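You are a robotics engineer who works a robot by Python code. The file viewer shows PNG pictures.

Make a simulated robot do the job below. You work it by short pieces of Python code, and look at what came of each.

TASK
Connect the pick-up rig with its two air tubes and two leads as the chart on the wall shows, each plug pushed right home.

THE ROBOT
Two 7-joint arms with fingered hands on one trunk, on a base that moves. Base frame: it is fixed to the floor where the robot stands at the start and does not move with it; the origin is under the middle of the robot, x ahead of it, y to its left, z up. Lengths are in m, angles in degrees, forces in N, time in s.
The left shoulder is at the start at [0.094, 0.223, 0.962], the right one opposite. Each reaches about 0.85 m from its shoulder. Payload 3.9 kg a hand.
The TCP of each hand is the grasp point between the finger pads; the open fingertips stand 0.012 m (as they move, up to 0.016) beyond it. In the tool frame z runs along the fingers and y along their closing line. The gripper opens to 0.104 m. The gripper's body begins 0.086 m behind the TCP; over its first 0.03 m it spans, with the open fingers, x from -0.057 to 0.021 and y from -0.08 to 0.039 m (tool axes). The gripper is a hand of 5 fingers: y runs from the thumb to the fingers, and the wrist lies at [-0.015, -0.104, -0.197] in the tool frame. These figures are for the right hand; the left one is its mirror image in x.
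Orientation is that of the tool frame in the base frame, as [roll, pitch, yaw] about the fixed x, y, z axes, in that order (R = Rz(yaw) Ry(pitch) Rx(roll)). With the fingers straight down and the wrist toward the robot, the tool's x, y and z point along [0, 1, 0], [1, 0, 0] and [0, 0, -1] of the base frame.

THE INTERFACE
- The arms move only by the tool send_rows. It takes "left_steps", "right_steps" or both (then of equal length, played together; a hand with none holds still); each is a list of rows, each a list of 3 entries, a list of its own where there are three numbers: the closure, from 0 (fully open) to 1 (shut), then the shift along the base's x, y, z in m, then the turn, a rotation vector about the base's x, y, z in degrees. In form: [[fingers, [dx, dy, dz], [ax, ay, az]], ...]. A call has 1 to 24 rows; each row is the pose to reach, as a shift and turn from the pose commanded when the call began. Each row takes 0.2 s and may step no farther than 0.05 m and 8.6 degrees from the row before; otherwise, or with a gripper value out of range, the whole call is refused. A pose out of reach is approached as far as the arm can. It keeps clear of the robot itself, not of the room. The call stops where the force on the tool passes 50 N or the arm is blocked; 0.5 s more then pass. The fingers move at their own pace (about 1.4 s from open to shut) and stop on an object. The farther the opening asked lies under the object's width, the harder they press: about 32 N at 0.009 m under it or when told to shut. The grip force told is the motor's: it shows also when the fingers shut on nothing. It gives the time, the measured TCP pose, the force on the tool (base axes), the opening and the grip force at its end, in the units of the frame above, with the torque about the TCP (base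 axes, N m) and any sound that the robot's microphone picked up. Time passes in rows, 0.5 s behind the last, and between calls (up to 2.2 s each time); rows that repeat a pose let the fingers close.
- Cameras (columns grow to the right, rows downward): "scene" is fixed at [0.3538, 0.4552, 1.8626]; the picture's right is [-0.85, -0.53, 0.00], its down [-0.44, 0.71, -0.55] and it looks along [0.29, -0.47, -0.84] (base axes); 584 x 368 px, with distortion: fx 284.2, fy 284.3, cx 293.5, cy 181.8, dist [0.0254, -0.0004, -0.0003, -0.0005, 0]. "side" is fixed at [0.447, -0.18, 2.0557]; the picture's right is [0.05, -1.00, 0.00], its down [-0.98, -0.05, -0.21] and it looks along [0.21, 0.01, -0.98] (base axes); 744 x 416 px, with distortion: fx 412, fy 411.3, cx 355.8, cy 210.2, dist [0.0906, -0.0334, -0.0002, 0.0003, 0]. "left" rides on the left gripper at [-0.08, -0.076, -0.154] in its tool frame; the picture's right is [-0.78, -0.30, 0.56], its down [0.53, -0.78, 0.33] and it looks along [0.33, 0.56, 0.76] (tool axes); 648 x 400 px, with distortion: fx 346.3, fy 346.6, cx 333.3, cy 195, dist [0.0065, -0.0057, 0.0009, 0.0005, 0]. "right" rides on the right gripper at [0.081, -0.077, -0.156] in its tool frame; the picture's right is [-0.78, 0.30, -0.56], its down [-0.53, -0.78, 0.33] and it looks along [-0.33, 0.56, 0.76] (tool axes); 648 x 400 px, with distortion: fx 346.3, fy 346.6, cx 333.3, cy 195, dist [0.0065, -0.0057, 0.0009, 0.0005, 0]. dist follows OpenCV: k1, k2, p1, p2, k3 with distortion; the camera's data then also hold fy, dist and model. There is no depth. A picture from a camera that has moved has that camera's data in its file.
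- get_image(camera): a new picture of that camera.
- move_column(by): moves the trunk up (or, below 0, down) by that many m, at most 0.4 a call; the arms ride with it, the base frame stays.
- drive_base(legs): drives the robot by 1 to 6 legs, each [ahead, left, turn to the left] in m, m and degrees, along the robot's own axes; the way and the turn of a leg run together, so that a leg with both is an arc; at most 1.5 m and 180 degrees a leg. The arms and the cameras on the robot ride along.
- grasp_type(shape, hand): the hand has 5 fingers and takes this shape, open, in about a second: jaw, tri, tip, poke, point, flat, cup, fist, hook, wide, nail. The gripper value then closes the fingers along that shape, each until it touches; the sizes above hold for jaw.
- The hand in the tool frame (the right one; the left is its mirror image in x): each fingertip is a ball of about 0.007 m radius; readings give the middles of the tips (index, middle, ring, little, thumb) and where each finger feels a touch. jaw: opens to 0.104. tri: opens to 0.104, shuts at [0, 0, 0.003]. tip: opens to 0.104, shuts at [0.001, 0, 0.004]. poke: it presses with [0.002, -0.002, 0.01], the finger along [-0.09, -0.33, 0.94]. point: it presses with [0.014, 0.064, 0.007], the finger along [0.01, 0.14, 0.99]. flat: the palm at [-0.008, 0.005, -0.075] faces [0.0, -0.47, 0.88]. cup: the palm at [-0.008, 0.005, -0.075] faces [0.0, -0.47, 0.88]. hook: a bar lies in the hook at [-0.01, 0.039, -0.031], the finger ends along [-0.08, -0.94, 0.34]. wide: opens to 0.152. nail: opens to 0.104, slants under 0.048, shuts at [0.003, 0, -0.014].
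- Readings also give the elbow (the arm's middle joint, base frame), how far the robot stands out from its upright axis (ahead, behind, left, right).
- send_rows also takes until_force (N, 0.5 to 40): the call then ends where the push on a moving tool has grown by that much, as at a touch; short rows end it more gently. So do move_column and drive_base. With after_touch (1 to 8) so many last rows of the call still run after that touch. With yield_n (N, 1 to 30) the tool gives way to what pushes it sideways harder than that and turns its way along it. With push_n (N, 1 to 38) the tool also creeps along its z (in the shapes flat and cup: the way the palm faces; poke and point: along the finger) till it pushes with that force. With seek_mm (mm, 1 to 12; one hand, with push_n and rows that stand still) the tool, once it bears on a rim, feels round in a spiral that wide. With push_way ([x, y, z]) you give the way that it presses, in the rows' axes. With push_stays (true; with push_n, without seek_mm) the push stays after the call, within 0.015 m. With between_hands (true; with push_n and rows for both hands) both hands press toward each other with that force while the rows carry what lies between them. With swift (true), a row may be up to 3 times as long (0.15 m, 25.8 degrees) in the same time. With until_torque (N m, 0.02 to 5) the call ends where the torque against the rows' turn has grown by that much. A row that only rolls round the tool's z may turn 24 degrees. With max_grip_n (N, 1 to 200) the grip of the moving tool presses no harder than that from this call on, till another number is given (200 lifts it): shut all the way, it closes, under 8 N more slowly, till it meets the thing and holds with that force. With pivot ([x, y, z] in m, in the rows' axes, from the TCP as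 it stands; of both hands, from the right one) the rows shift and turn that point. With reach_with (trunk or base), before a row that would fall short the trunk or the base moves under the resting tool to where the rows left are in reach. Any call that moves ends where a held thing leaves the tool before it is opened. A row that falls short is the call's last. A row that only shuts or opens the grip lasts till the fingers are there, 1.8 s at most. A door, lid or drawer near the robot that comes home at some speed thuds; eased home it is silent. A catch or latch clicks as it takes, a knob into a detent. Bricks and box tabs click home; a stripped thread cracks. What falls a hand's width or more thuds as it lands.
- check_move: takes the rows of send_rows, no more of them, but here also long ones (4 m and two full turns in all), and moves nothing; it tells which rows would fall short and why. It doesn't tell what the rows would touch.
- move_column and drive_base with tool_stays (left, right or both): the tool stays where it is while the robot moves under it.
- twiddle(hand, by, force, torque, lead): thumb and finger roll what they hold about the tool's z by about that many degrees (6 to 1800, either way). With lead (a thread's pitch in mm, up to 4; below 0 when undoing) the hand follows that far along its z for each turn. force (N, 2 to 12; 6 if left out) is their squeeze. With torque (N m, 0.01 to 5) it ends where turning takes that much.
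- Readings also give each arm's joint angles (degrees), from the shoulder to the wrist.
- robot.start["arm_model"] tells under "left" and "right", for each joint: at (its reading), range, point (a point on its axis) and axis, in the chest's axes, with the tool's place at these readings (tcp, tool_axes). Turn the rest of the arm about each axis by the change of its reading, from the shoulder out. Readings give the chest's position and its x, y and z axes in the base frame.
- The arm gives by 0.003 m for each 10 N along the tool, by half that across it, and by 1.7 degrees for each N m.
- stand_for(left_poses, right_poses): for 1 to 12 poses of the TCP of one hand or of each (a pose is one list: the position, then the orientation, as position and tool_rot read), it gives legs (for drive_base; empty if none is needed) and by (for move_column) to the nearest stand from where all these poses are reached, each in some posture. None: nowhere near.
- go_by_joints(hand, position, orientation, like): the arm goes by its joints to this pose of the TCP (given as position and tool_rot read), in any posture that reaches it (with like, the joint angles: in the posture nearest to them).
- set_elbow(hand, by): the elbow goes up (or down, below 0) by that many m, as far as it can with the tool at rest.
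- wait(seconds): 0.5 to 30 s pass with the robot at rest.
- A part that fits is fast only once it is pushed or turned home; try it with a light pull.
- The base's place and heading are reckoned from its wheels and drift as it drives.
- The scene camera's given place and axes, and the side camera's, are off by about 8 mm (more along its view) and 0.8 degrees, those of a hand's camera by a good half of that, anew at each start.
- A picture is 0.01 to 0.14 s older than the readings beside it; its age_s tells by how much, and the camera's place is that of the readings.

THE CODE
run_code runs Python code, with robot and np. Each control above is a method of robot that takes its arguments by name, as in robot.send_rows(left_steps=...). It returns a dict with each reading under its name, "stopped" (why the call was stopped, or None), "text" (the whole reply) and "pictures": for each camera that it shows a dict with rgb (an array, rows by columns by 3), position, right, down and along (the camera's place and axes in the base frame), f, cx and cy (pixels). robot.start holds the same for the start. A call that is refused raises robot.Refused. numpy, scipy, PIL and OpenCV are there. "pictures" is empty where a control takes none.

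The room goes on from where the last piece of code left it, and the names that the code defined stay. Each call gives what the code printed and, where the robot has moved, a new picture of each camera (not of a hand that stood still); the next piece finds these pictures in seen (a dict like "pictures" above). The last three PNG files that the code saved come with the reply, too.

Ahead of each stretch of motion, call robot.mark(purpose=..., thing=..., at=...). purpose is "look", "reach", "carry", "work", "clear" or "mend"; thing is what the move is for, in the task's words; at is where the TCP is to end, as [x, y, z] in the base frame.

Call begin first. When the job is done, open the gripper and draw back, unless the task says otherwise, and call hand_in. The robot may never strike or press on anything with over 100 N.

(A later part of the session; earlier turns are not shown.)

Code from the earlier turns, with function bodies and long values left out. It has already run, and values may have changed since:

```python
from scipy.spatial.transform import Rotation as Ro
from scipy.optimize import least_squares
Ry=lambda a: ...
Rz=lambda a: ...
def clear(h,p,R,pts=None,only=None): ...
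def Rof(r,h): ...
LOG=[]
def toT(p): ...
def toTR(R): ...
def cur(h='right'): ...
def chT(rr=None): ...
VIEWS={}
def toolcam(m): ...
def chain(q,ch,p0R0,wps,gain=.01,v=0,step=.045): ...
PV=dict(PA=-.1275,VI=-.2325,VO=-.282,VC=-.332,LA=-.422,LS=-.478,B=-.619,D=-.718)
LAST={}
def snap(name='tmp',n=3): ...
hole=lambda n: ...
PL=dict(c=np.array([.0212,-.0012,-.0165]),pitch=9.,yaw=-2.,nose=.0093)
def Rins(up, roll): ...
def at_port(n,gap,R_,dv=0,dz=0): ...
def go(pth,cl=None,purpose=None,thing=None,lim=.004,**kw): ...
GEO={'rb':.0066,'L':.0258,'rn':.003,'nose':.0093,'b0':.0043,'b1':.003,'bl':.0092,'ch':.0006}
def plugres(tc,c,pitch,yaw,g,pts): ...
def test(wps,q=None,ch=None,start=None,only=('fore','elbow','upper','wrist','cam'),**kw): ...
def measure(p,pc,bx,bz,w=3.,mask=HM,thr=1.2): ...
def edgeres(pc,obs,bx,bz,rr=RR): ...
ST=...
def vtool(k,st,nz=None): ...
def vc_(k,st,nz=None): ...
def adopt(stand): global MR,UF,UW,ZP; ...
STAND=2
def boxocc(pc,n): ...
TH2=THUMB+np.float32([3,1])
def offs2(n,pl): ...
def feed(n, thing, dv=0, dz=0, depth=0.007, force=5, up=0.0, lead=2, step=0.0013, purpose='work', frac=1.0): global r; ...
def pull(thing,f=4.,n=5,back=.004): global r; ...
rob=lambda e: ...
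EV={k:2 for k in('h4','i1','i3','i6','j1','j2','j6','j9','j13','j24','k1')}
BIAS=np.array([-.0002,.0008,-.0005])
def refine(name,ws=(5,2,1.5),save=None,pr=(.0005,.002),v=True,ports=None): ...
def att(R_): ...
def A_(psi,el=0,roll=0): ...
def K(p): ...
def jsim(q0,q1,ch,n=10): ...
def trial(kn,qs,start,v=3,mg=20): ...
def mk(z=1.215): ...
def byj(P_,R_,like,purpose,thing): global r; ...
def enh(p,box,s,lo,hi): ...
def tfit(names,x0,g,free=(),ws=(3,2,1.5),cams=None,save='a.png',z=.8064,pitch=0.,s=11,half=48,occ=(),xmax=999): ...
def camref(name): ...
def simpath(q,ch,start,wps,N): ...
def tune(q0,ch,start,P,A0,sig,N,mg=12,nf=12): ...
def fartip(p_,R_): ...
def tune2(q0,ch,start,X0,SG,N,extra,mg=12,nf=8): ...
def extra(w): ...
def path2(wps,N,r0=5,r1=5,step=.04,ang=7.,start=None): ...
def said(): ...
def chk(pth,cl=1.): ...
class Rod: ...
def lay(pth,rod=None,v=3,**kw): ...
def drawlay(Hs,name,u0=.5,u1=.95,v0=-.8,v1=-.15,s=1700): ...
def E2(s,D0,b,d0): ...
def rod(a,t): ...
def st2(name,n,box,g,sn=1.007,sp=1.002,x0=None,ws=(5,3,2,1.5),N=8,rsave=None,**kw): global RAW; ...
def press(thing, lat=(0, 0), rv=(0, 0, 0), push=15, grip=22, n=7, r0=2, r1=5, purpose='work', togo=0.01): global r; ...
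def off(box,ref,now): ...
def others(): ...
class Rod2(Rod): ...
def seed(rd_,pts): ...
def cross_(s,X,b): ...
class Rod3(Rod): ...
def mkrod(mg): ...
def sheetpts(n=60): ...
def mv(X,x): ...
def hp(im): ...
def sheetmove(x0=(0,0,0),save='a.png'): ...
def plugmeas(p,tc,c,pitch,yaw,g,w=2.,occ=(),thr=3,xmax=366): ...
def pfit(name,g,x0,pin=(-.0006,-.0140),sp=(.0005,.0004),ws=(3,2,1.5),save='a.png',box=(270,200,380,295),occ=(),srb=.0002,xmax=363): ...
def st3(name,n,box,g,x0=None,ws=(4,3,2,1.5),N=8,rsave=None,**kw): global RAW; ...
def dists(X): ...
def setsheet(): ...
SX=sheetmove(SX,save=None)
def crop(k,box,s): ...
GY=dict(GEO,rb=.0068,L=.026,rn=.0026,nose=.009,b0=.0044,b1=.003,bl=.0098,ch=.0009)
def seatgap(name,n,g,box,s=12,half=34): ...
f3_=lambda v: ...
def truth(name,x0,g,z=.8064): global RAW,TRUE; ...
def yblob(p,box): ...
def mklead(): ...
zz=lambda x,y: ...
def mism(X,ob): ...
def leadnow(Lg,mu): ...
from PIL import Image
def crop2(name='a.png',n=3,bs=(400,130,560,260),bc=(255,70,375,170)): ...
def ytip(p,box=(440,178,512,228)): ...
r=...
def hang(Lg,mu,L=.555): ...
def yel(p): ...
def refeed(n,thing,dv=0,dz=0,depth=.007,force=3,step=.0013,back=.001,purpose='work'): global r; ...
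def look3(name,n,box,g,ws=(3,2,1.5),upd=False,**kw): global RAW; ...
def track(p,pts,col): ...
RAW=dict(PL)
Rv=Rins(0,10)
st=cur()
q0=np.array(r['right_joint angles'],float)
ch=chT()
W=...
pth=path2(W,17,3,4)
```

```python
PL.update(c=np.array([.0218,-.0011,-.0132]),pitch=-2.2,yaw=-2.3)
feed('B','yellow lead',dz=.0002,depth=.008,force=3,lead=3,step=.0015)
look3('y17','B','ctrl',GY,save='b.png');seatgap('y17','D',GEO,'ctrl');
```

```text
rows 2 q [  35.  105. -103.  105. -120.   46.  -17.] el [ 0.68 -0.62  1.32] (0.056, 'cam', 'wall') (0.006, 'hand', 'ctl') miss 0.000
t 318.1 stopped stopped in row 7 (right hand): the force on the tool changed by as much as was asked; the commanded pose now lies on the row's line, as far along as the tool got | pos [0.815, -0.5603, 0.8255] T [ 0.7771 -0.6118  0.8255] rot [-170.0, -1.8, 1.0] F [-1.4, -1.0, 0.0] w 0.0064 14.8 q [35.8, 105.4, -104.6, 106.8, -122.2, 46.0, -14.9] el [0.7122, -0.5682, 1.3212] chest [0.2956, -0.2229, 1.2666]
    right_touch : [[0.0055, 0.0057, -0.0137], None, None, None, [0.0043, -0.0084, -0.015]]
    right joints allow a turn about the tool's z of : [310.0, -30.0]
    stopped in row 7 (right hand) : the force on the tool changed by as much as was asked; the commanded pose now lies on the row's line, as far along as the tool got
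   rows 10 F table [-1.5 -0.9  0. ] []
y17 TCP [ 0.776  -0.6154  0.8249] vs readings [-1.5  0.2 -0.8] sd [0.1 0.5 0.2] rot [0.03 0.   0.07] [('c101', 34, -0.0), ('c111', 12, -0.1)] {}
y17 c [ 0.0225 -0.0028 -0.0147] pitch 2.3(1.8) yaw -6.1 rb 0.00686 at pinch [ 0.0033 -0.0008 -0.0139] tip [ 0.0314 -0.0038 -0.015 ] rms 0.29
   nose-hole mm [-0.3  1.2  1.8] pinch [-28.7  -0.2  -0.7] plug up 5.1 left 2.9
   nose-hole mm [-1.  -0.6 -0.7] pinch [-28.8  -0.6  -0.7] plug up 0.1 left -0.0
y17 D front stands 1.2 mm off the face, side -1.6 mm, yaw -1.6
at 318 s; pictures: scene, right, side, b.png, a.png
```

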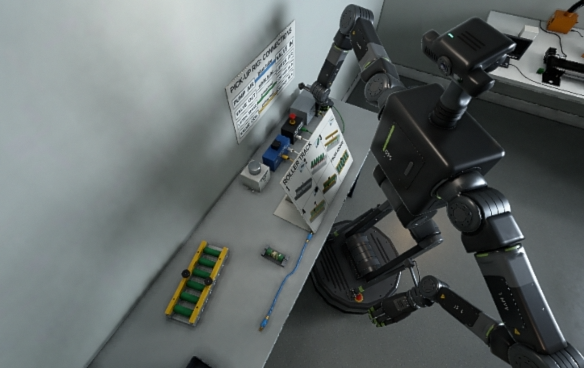

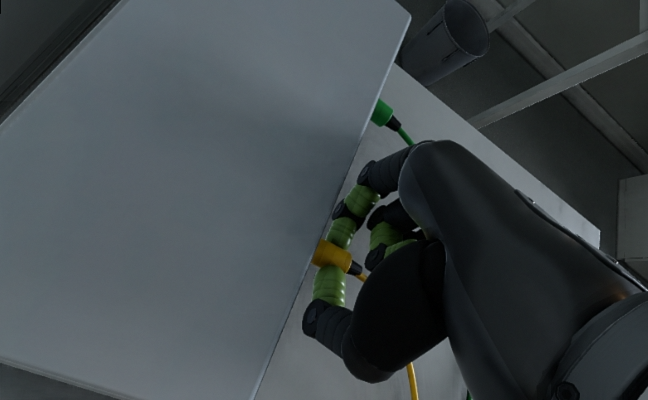

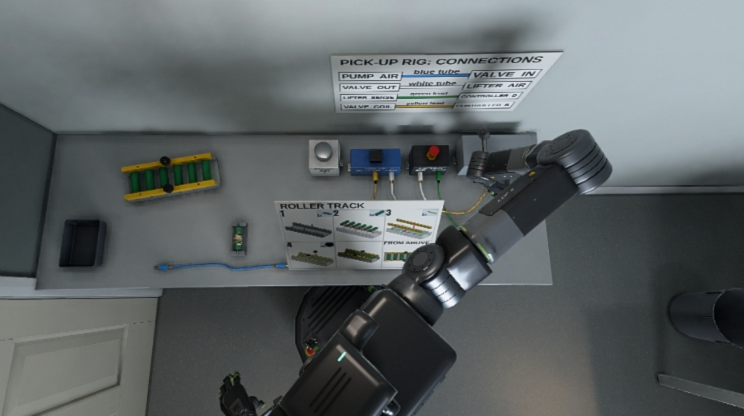

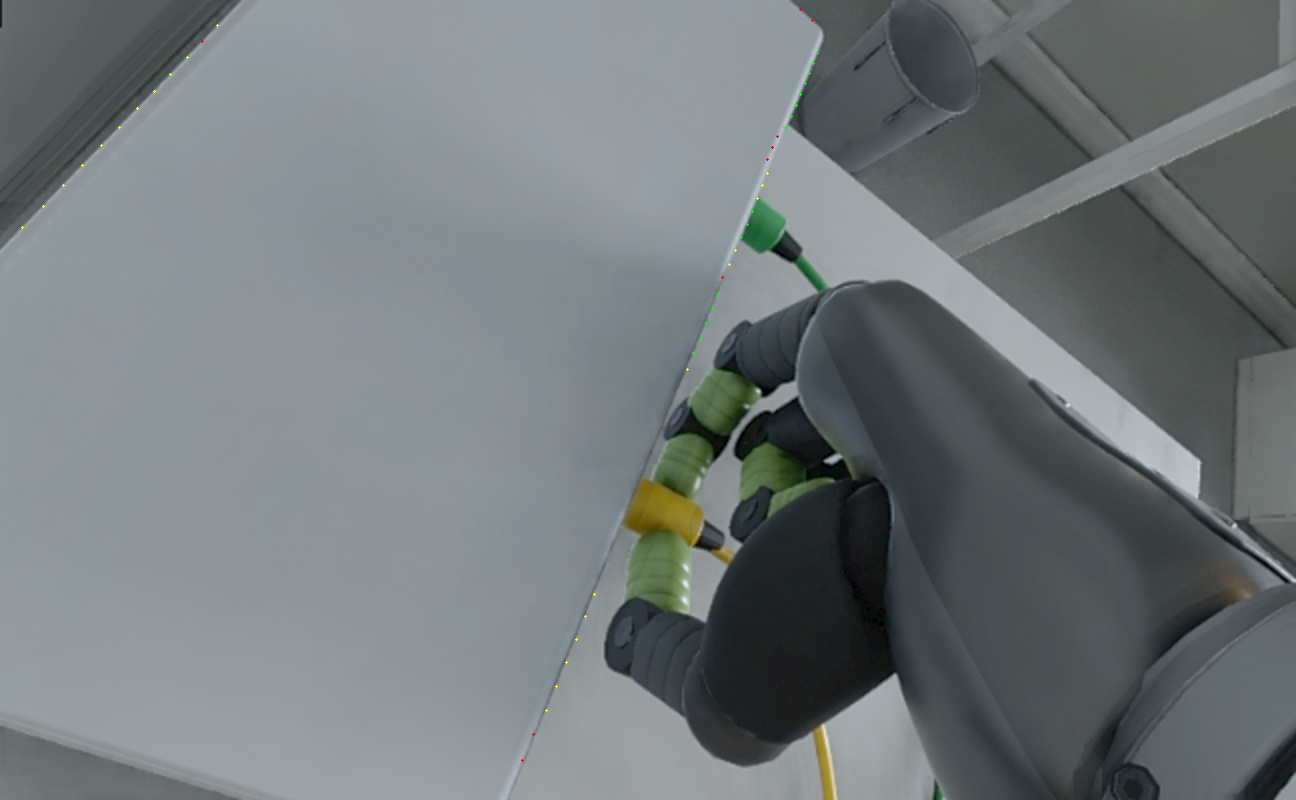

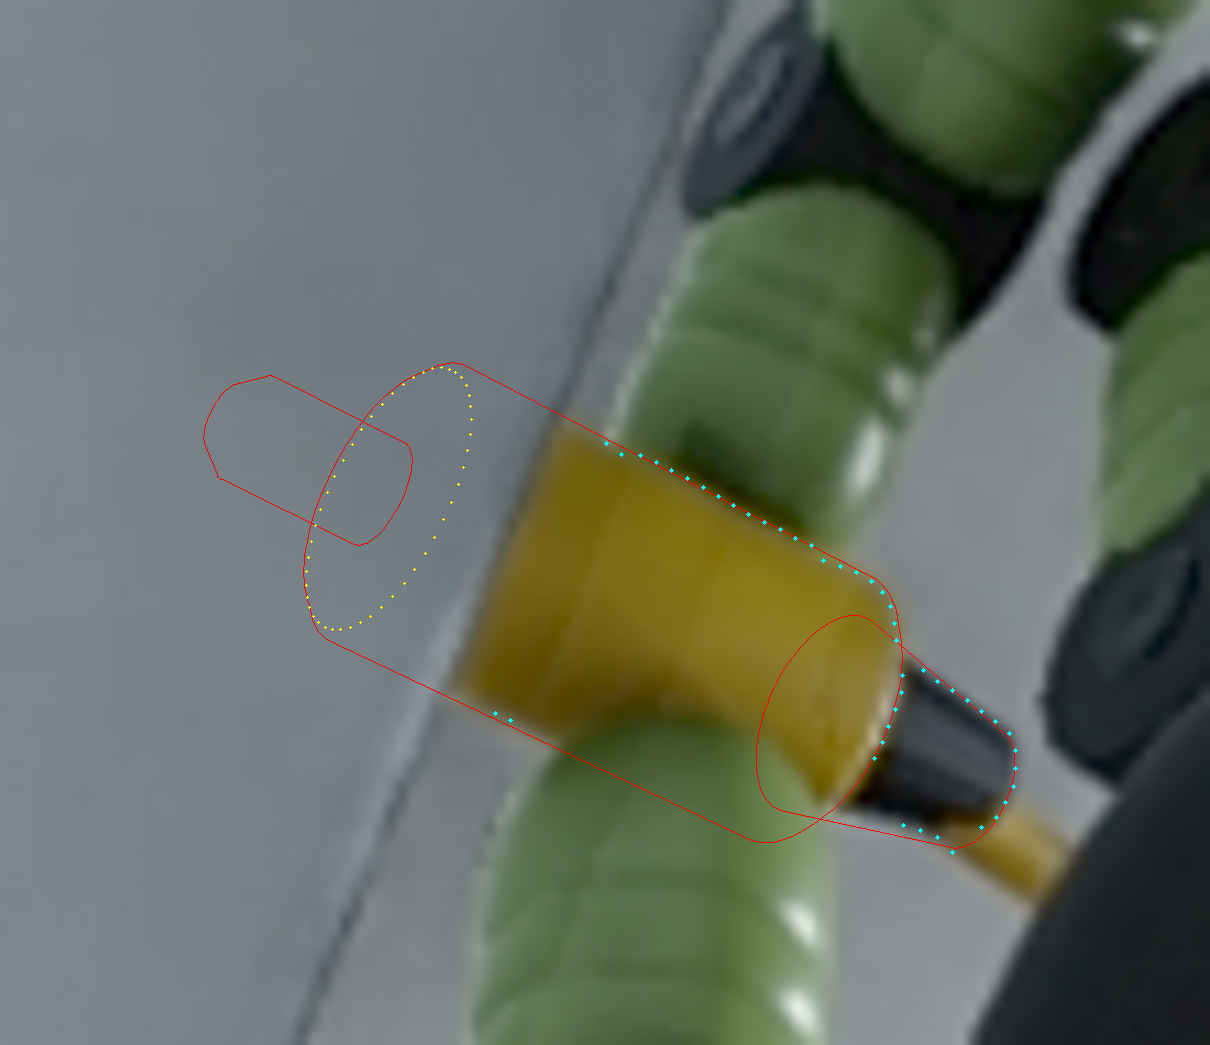

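```python
for L in LOG[-4:]:print(L['time'],L['right_fingertips'],L['right_ft_torque'],L['right_force'])
def refineP(name,marks,ws=(8,8),pr=(.0006,.002),thr=1.):
    # hand pose from the box edges and seated plugs: marks = [(port,g,box,gap,side,yaw)]
    p=VIEWS[name];EV0=EV.get(name);EV[name]=STAND;nz=np.array(ST['nz'][name])
    P0,R0=vtool(name,ST,np.zeros(6));Pr,Rr=toT(p['r']['right_position']),toTR(Rof(p['r'],'right'));m0=np.r_[Pr-P0,Ro.from_matrix(Rr@R0.T).as_rotvec()]/2+np.r_[BIAS,0,0,0]
    for w,wp in zip(ws,(4,1.5)):
        pc=vc_(name,ST,nz);ob=measure(p,pc,ST['bx'],ST['bz'],w=w,thr=thr);PM=[]
        for n,g,box,gap,side,yaw in marks:
            c_=hole(n)+[-gap,side,0];pts=plugmeas(p,pc,c_,0,yaw,g,wp,occ=(boxocc(pc,box),),xmax=999);pts.pop('nose',None);PM.append((c_,yaw,g,pts))
        def res(x):
            pc=vc_(name,ST,x);return np.concatenate([(x-m0)/np.r_[np.ones(3)*pr[0],np.ones(3)*pr[1]]]+[rob(e/.5)/np.sqrt(max(1,len(e)/3)) for e in edgeres(pc,ob,ST['bx'],ST['bz'],ST['rr'])]+[rob(plugres(pc,c_,0,yaw,g,pts)/.3)/2 for c_,yaw,g,pts in PM])
        s_=least_squares(res,nz,x_scale=.001);nz=s_.x
    ST['nz'][name]=nz;P_,R_=vtool(name,ST);pc=vc_(name,ST);sd=np.sqrt(np.diag(np.linalg.inv(s_.jac.T@s_.jac)));p['ref']=(P_,R_);p['pc']=pc
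    if EV0 is None:del EV[name]
    print(name,'TCP',P_.round(4),'vs readings',((P_-Pr)*1000).round(1),'sd',(sd[:3]*1000).round(1),'rot',np.degrees(nz[3:]-m0[3:]).round(2),[(kk[0][0]+'%d%d%d'%kk[1:],len(e),round(float(np.median(e)),1)) for (kk,o),e in zip(ob,edgeres(pc,ob,ST['bx'],ST['bz'],ST['rr'])) if len(e)>1])
    LAST['ref']=(P_,R_);return P_,R_
MD=[('D',GEO,'ctrl',.0012,-.0001,-1.7)]
refineP('y16',MD);offs2('B',PL);refineP('y17',MD);offs2('B',PL);offs2('B',RAW)
for pt in(-2.2,0):
    # refit with the pitch held
    p=VIEWS['y17'];tc=toolcam(MR);g=dict(GY);g['rb']=.0068;x=np.r_[RAW['c'],RAW['yaw']/1000]
    pts=plugmeas(p,tc,RAW['c'],RAW['pitch'],RAW['yaw'],g,1.5,occ=(TH2,boxocc(p['pc'],'ctrl')),xmax=363)
    def res(x):
        a_=Rz(x[3]*1000)@Ry(pt)@[1,0,0];q=x[:3]+a_*(.0033-x[0])/a_[0];return np.r_[rob(plugres(tc,x[:3],pt,x[3]*1000,g,pts)/.4)/2,(q[1:]-(-.001,-.014))/(.0005,.0004)]
    s_=least_squares(res,x,x_scale=.001);x=s_.x;print(pt,x.round(4),round(s_.cost,2));offs2('B',dict(c=x[:3],pitch=pt,yaw=x[3]*1000,nose=.009))
```

```text
310.1 [[0.0026, 0.0198, -0.0137], [-0.0093, -0.0026, -0.0475], [-0.024, -0.0065, -0.0553], [-0.0359, -0.0079, -0.0627], [0.0022, -0.0216, -0.0156]] [-0.02, -0.02, -0.01] [-0.5, -0.4, 0.7]
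312.2 [[0.0023, 0.0107, -0.0136], [-0.0088, -0.003, -0.0567], [-0.0248, -0.0068, -0.0642], [-0.0372, -0.0059, -0.0694], [0.002, -0.0132, -0.0149]] [-0.01, 0.02, 0.05] [1.1, 0.4, 2.7]
316.1 [[0.0027, 0.0097, -0.0123], [-0.0077, -0.0011, -0.0582], [-0.0257, -0.0051, -0.065], [-0.0367, -0.0054, -0.0698], [0.002, -0.0132, -0.0149]] [0.02, 0.01, -0.04] [0.9, 0.6, -0.3]
318.1 [[0.0048, 0.0081, -0.0126], [-0.0077, -0.0011, -0.0582], [-0.0257, -0.0051, -0.065], [-0.0367, -0.0054, -0.0698], [0.0046, -0.0132, -0.0147]] [-0.04, 0.08, -0.07] [-1.4, -1.0, 0.0]
y16 TCP [ 0.7649 -0.6146  0.8241] vs readings [ 0.1  0.9 -0.3] sd [0.1 0.1 0.2] rot [-0.04  0.03  0.18] [('c011', 5, -0.1), ('c101', 45, 0.1), ('c111', 5, -0.1)]
   nose-hole mm [-12.2   0.5  -1.2] pinch [-40.    0.2  -1.5] plug up 0.5 left 0.5
y17 TCP [ 0.7759 -0.6137  0.825 ] vs readings [-1.5  1.5 -0.5] sd [0.1 0.1 0.2] rot [-0.05  0.01  0.17] [('c011', 4, -0.1), ('c101', 34, 0.1), ('c111', 12, -0.2)]
   nose-hole mm [-1.   1.2 -0.6] pinch [-28.8   1.2  -0.6] plug up 0.1 left 0.1
   nose-hole mm [-0.4  3.1  1.9] pinch [-28.7   1.6  -0.6] plug up 5.1 left 3.0
-2.2 [ 0.023  -0.002  -0.0133 -0.0035] 4.17
   nose-hole mm [ 0.2  2.2 -0.3] pinch [-28.8   1.6  -0.5] plug up 0.3 left 1.3
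0 [ 0.0228 -0.0024 -0.014  -0.0047] 3.21
   nose-hole mm [-0.   2.6  0.9] pinch [-28.8   1.6  -0.5] plug up 2.6 left 2.1
at 318 s; pictures: none, as the robot has not moved
```

```python
PL.update(c=np.array([.0226,-.0016,-.0133]),pitch=-2.,yaw=-2.8);offs2('B',PL)
refeed('B','yellow lead',depth=.007,back=.0015,dz=.0001)
def lookB(name):
    global RAW
    snap(name,8);refine(name,ws=(8,),v=False);refineP(name,MD);RAW=pfit(name,GY,np.r_[PL['c'],PL['pitch'],PL['yaw']],pin=(-.001,-.014),occ=[boxocc(VIEWS[name]['pc'],'ctrl')],ws=(4,3,2,1.5));offs2('B',RAW);offs2('B',PL);print(r['right_fingertips'][0],r['right_fingertips'][4])
lookB('y18')
```

```text
nose-hole mm [-0.2  1.7 -0.4] pinch [-28.8   1.4  -0.5] plug up 0.3 left 0.5
t 319.8 stopped stopped in row 6 (right hand): the force on the tool changed by as much as was asked; the commanded pose now lies on the row's line, as far along as the tool got | pos [0.8156, -0.5625, 0.8262] T [ 0.7776 -0.614   0.8262] rot [-170.0, -1.8, 1.1] F [-1.8, 1.4, 0.0] w 0.0063 15.4 q [35.6, 105.6, -104.6, 106.6, -122.0, 45.7, -15.4] el [0.7135, -0.5677, 1.3202] chest [0.2957, -0.2226, 1.2666]
    right_touch : [[0.0038, 0.0044, -0.0145], None, None, None, [0.0049, -0.0093, -0.0152]]
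    right joints allow a turn about the tool's z of : [310.0, -30.0]
    stopped in row 6 (right hand) : the force on the tool changed by as much as was asked; the commanded pose now lies on the row's line, as far along as the tool got
   d [ 7.2 -1.7  0.5] rows 9 F table [-1.7  1.5  0. ]
y18 TCP [ 0.7767 -0.6158  0.826 ] vs readings [-1.2  1.7 -0.2] sd [0.1 0.1 0.2] rot [-0.06  0.01  0.15] [('c001', 2, -1.0), ('c011', 4, -0.1), ('c101', 32, 0.1), ('c111', 13, -0.1)]
y18 c [ 0.0233 -0.0023 -0.0136] pitch -0.8(1.8) yaw -2.8 rb 0.00688 at pinch [ 0.0033 -0.0013 -0.0139] tip [ 0.0323 -0.0028 -0.0135] rms 0.30
   nose-hole mm [1.2 0.2 1.3] pinch [-28.1  -0.    0.5] plug up 1.5 left 0.4
   nose-hole mm [ 0.5 -0.4  0.7] pinch [-28.1  -0.7   0.5] plug up 0.3 left 0.6
[0.0048, 0.0081, -0.0126] [0.0041, -0.0132, -0.0147]
at 320 s; pictures: scene, side, a.png
```

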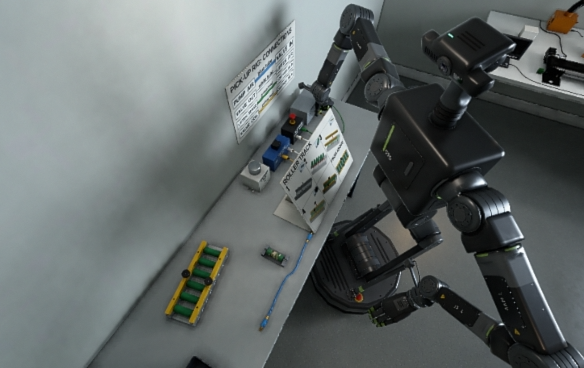

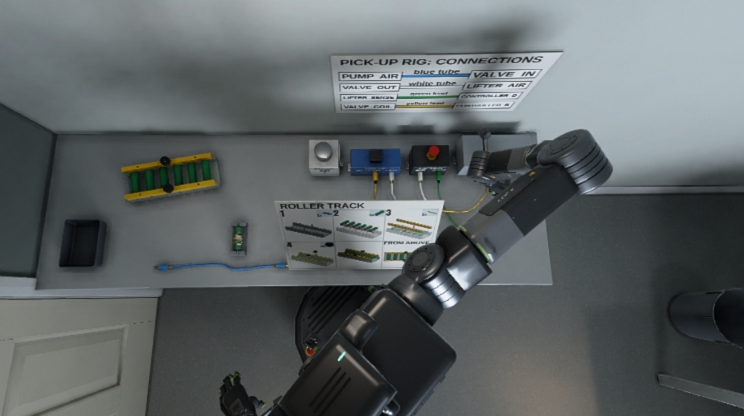

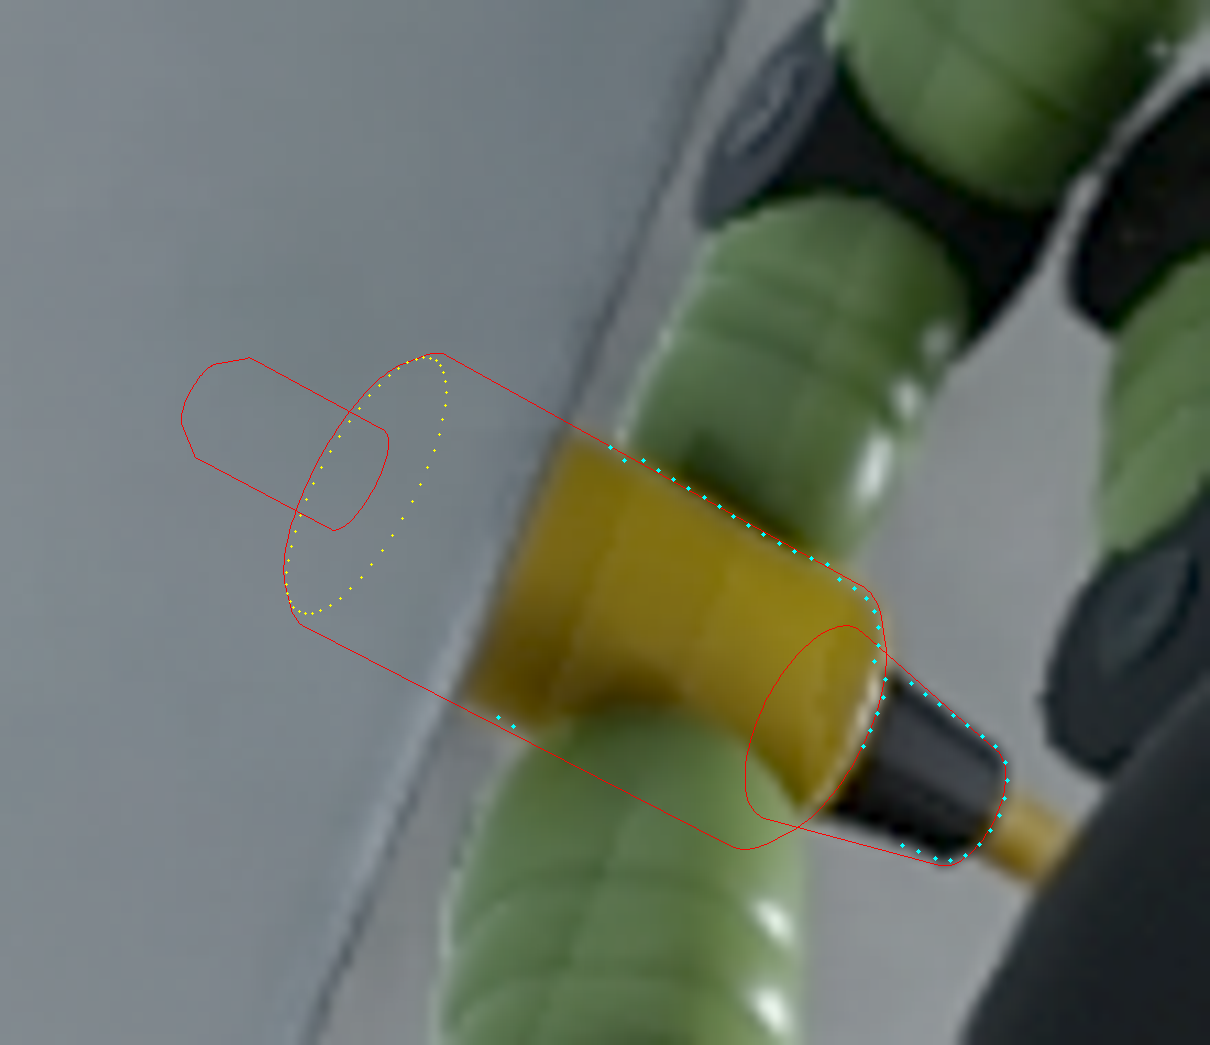

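```python
PL.update(c=np.array([.0232,-.002,-.0134]),pitch=-1.5,yaw=-2.8)
press('yellow lead',lat=(.0008,-.0002),push=6,grip=20,n=4,togo=.003);lookB('y19')
```

```text
end clearance (0.011, 'hand', 'ctl') [-3, 2, 10]
t 320.9 stopped None | pos [0.8172, -0.5628, 0.8262] T [ 0.7791 -0.6144  0.8262] rot [-169.7, -1.6, 1.2] F [-4.4, 1.2, -0.3] w 0.0061 19.8 q [35.7, 105.4, -104.3, 105.9, -120.7, 45.5, -16.8] el [0.7126, -0.5709, 1.3229] chest [0.295, -0.2229, 1.2663]
    left_mean force : [0.09, -0.04, 0.15]
    right_mean force : [-4.21, 1.18, 0.42]
    right_touch : [[0.0023, 0.0046, -0.0146], None, None, None, [0.0036, -0.0079, -0.0151]]
    right joints allow a turn about the tool's z of : [310.0, -30.0]
   F table [-4.3  1.5 -0.3] moved [ 1.6 -0.4  0. ]
    []
y19 TCP [ 0.7785 -0.6154  0.8258] vs readings [-1.   2.5 -0.4] sd [0.1 0.1 0.2] rot [-0.02  0.01  0.08] [('c001', 2, -1.0), ('c011', 2, -0.1), ('c101', 27, -0.0), ('c111', 14, -0.1)]
y19 c [ 0.022  -0.0023 -0.014 ] pitch 0.4(1.7) yaw -3.3 rb 0.00696 at pinch [ 0.0033 -0.0012 -0.0139] tip [ 0.031  -0.0028 -0.0141] rms 0.27
   nose-hole mm [1.8 0.5 1.6] pinch [-26.2   0.2   0.3] plug up 2.5 left 0.6
   nose-hole mm [3.  0.3 0.6] pinch [-26.2   0.    0.3] plug up 0.6 left 0.5
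[0.0031, 0.0089, -0.0133] [0.0032, -0.0131, -0.0155]
at 321 s; pictures: scene, side, a.png
```

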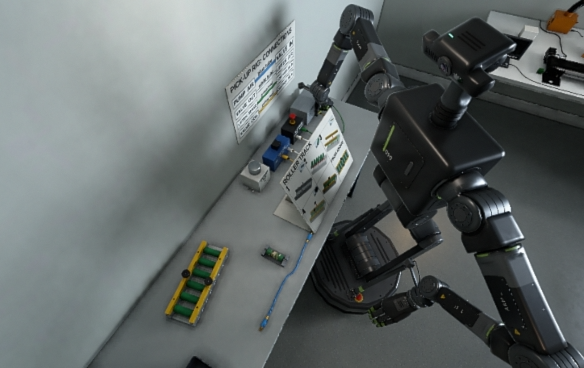

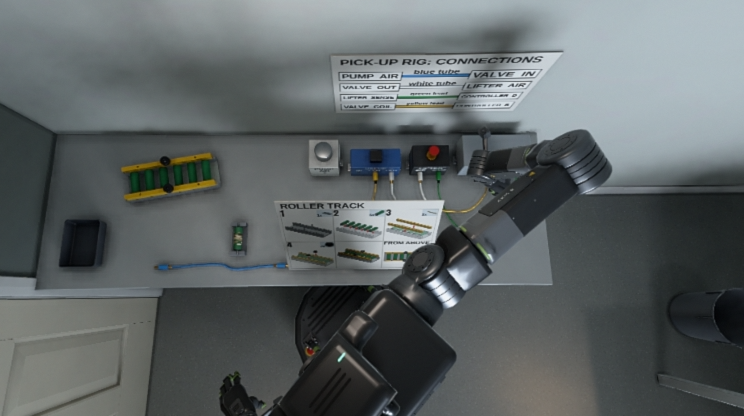

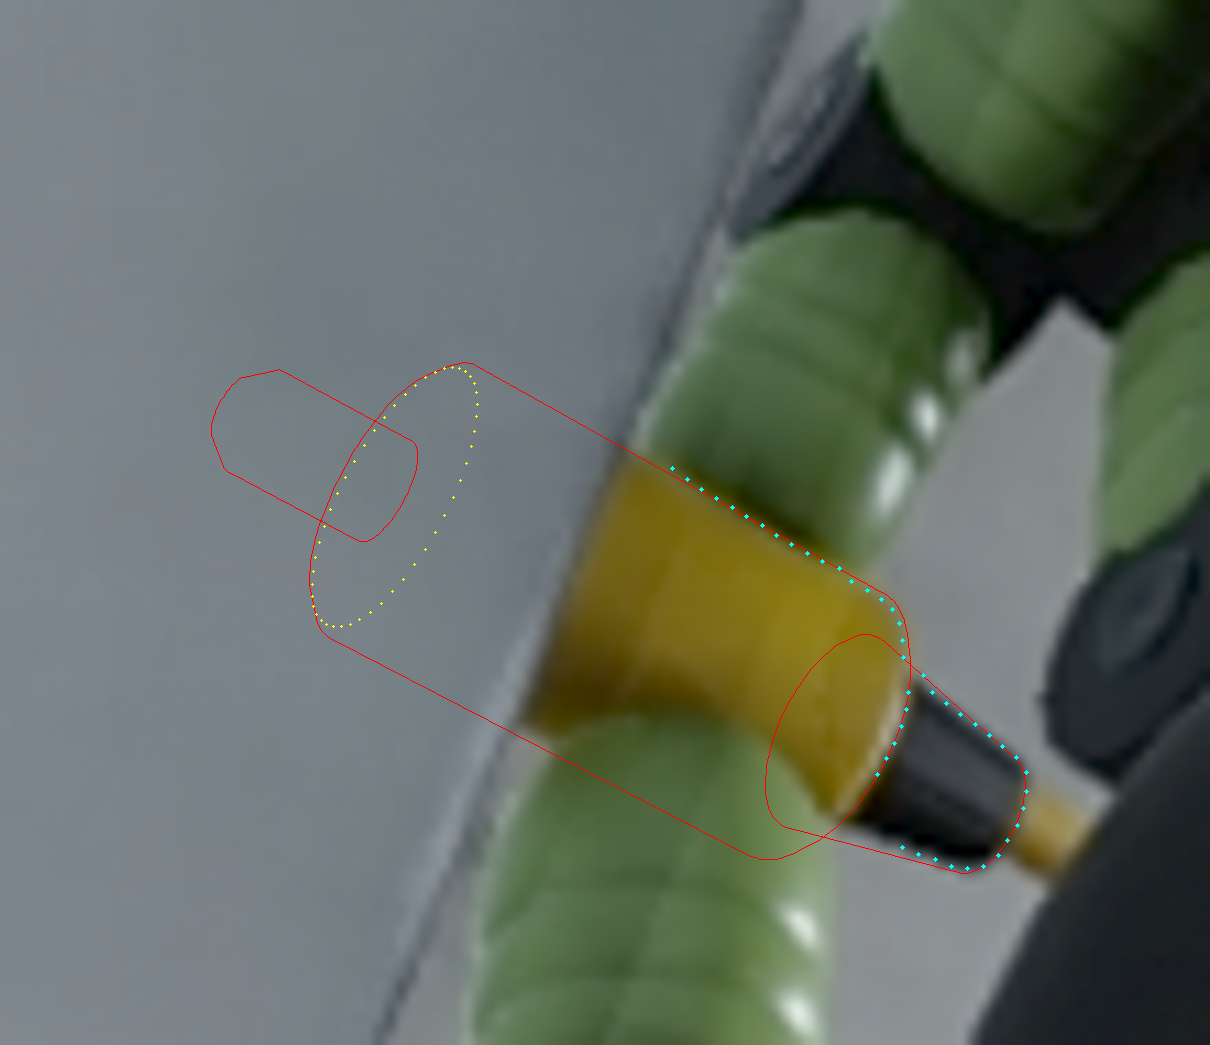

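```python
print(GEO,GY)
for k in('y16','y17','y18','y19'):seatgap(k,'D',GY,'ctrl')
for k in('y12','y13','y11','y9'):
    try:seatgap(k,'LS',GY,'lifter')
    except Exception as e:print(k,e)
for L in LOG:
    if 150<L['time']<156 or 130<L['time']<139.5:print(L['time'],toT(L['right_position']).round(4),L['right_force'],L.get('right_mean force'),L['right_ft_torque'],L['stopped'])
```

```text
{'rb': 0.00652, 'L': 0.0258, 'rn': 0.00255, 'nose': 0.0088, 'b0': 0.0043, 'b1': 0.003, 'bl': 0.0096, 'ch': 0.0009} {'rb': 0.00705, 'L': 0.0261, 'rn': 0.00253, 'nose': 0.0085, 'b0': 0.005, 'b1': 0.0031, 'bl': 0.0097, 'ch': 0.0009, 'tip': 0.009}
y16 D front stands 0.7 mm off the face, side 0.9 mm, yaw -0.3
y17 D front stands 0.5 mm off the face, side 1.1 mm, yaw -0.0
y18 D front stands 0.6 mm off the face, side 1.2 mm, yaw 0.2
y19 D front stands 0.5 mm off the face, side 1.2 mm, yaw 0.1
y12 LS front stands 1.8 mm off the face, side 0.1 mm, yaw 2.4
y13 LS front stands 1.7 mm off the face, side -0.5 mm, yaw 1.3
y11 LS front stands 1.9 mm off the face, side -0.1 mm, yaw 2.7
y9 LS front stands 1.7 mm off the face, side 0.6 mm, yaw 3.0
131.1 [ 0.7867 -0.4695  0.8349] [-11.6, 0.4, -2.4] [-10.96, 0.04, -3.37] [0.0, -0.6, -0.91] None
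132.8 [ 0.7894 -0.4703  0.8347] [-1.1, -1.1, -0.5] None [-0.01, -0.01, -0.05] None
135.4 [ 0.7889 -0.4667  0.8319] [-0.9, 0.0, 0.9] None [0.0, 0.01, 0.0] None
136.6 [ 0.7896 -0.4687  0.8328] [-3.4, -0.5, 0.2] None [-0.01, -0.04, 0.0] None
138.5 [ 0.7968 -0.4692  0.8322] [-12.9, -1.9, -1.9] [-12.05, -0.64, 0.01] [0.0, -0.11, -0.14] None
150.4 [ 0.77   -0.7113  0.8262] [-0.6, 0.4, 0.2] None [-0.01, 0.0, 0.03] None
152.6 [ 0.7813 -0.7119  0.8258] [-1.9, -1.7, -0.8] None [0.02, -0.05, -0.05] stopped in row 8 (right hand): the force on the tool changed by as much as was asked; the commanded pose now lies on the row's line, as far along as the tool got
154.1 [ 0.7879 -0.7133  0.8266] [-13.0, -2.1, 1.0] [-10.51, -2.61, -0.27] [0.07, -0.16, -0.11] None
155.4 [ 0.784  -0.7123  0.827 ] [6.9, -0.5, 0.3] [6.83, -0.17, -0.62] [0.01, 0.12, 0.04] None
at 321 s; pictures: none, as the robot has not moved
```

```python
press('yellow lead',lat=(.0011,0),push=20,grip=29,n=10,togo=.008);lookB('y20')
```

```text
end clearance (0.004, 'hand', 'ctl') [-3, 2, 10]
t 323.1 stopped None | pos [0.8268, -0.5605, 0.8267] T [ 0.7889 -0.6127  0.8267] rot [-169.9, -1.5, 0.6] F [-19.8, -0.5, -0.7] w 0.0056 28.5 q [35.8, 104.5, -102.9, 103.7, -117.9, 46.4, -19.4] el [0.7142, -0.5698, 1.3157] chest [0.2925, -0.2235, 1.2671]
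    left_mean force : [-0.02, -0.19, 0.25]
    right_mean force : [-15.01, -0.28, -0.66]
    right_touch : [[0.0034, 0.0059, -0.0149], None, None, None, [0.0011, -0.007, -0.0149]]
    right joints allow a turn about the tool's z of : [300.0, -30.0]
    heard : snap
   F table [-19.8   0.8  -0.7] moved [9.7 1.7 0.5]
    ['heard: snap']
y20 TCP [ 0.7878 -0.6151  0.8259] vs readings [-1.4  1.1 -0.8] sd [0.1 0.1 0.2] rot [-0.04  0.01  0.21] [('c001', 5, -1.1), ('c011', 3, -0.1), ('c101', 23, 0.2), ('c111', 21, -0.2)]
y20 c [ 0.0199 -0.0032 -0.0149] pitch 3.2(3.5) yaw -7.1 rb 0.00699 at pinch [ 0.0033 -0.0011 -0.0139] tip [ 0.0288 -0.0043 -0.0154] rms 0.26
   nose-hole mm [8.9 2.  3. ] pinch [-16.7   0.4   0.4] plug up 5.8 left 3.5
   nose-hole mm [12.3  0.3  0.6] pinch [-16.9   0.3   0.4] plug up 0.5 left 0.1
[0.0031, 0.0089, -0.0133] [0.0006, -0.0119, -0.0161]
at 323 s; pictures: scene, right, side, a.png
```

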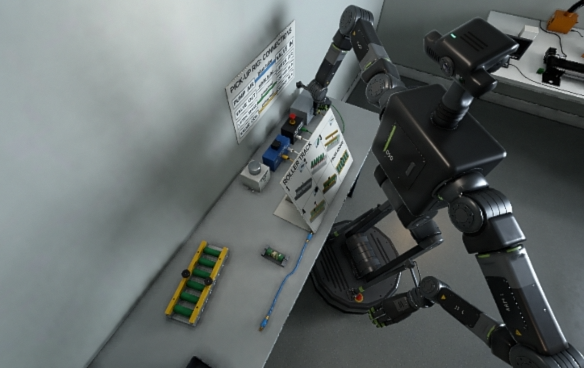

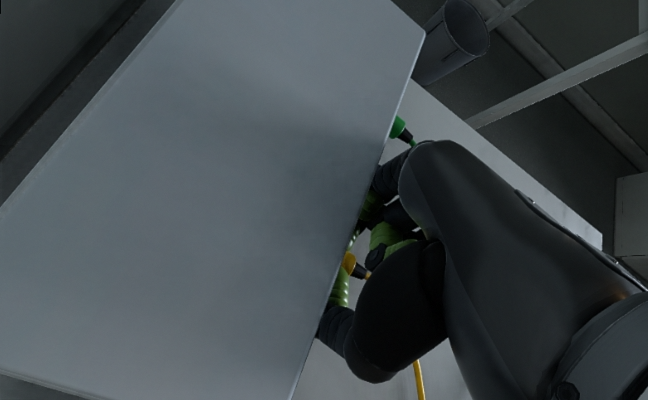

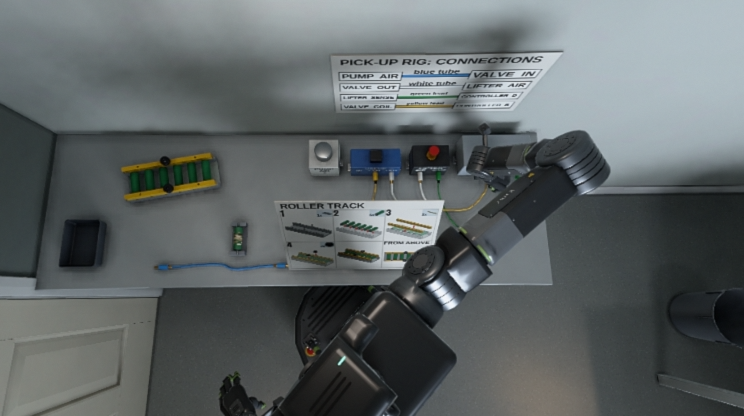

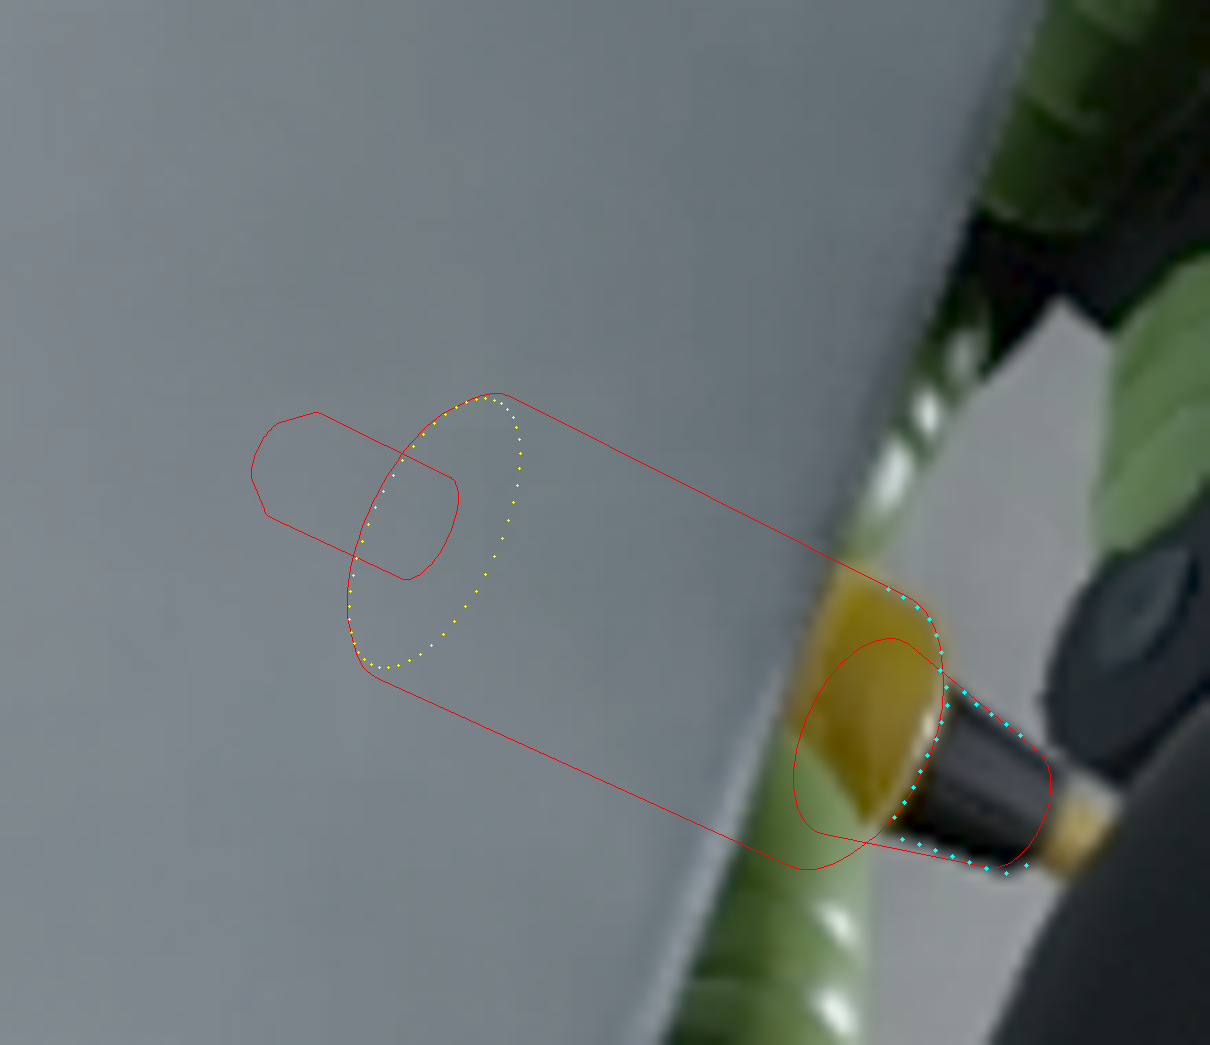

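```python
pull('yellow lead',f=3.5,n=4,back=.004)
snap('y21',8);refine('y21',ws=(8,),v=False);refineP('y21',MD);Image.fromarray(seatgap('y21','B',GY,'ctrl')).save('b.png')
SX=sheetmove(SX);setsheet()
```

```text
t 324.1 stopped None | pos [0.8235, -0.559, 0.8264] T [ 0.7857 -0.611   0.8264] rot [-169.6, -1.7, 1.2] F [6.9, 0.7, -0.3] w 0.0054 29.8 q [35.2, 105.5, -103.6, 105.8, -120.5, 45.4, -16.8] el [0.7149, -0.5697, 1.3237] chest [0.2978, -0.2223, 1.2659]
    left_mean force : [0.05, -0.09, -0.14]
    right_mean force : [3.97, -0.31, -0.25]
    right_touch : [[0.0038, 0.0061, -0.0145], None, None, None, [0.004, -0.0086, -0.0139]]
    right joints allow a turn about the tool's z of : [300.0, -30.0]
   F table [ 6.9  0.2 -0.3] moved [-3.2  1.7 -0.3] []
y21 TCP [ 0.7843 -0.6137  0.8254] vs readings [-1.7  0.8 -1. ] sd [0.1 0.1 0.2] rot [0.01 0.01 0.12] [('c001', 3, -1.0), ('c011', 5, -0.0), ('c101', 24, 0.0), ('c111', 18, -0.1)]
y21 B front stands 0.4 mm off the face, side 1.8 mm, yaw -0.3
sheet moved by u -0.0251 v 0.0295 turn -0.8  -> 0.0387 corners [0.038, 0.0416, 0.0359, 0.0397]
at 324 s; pictures: scene, right, side, b.png, a.png
```

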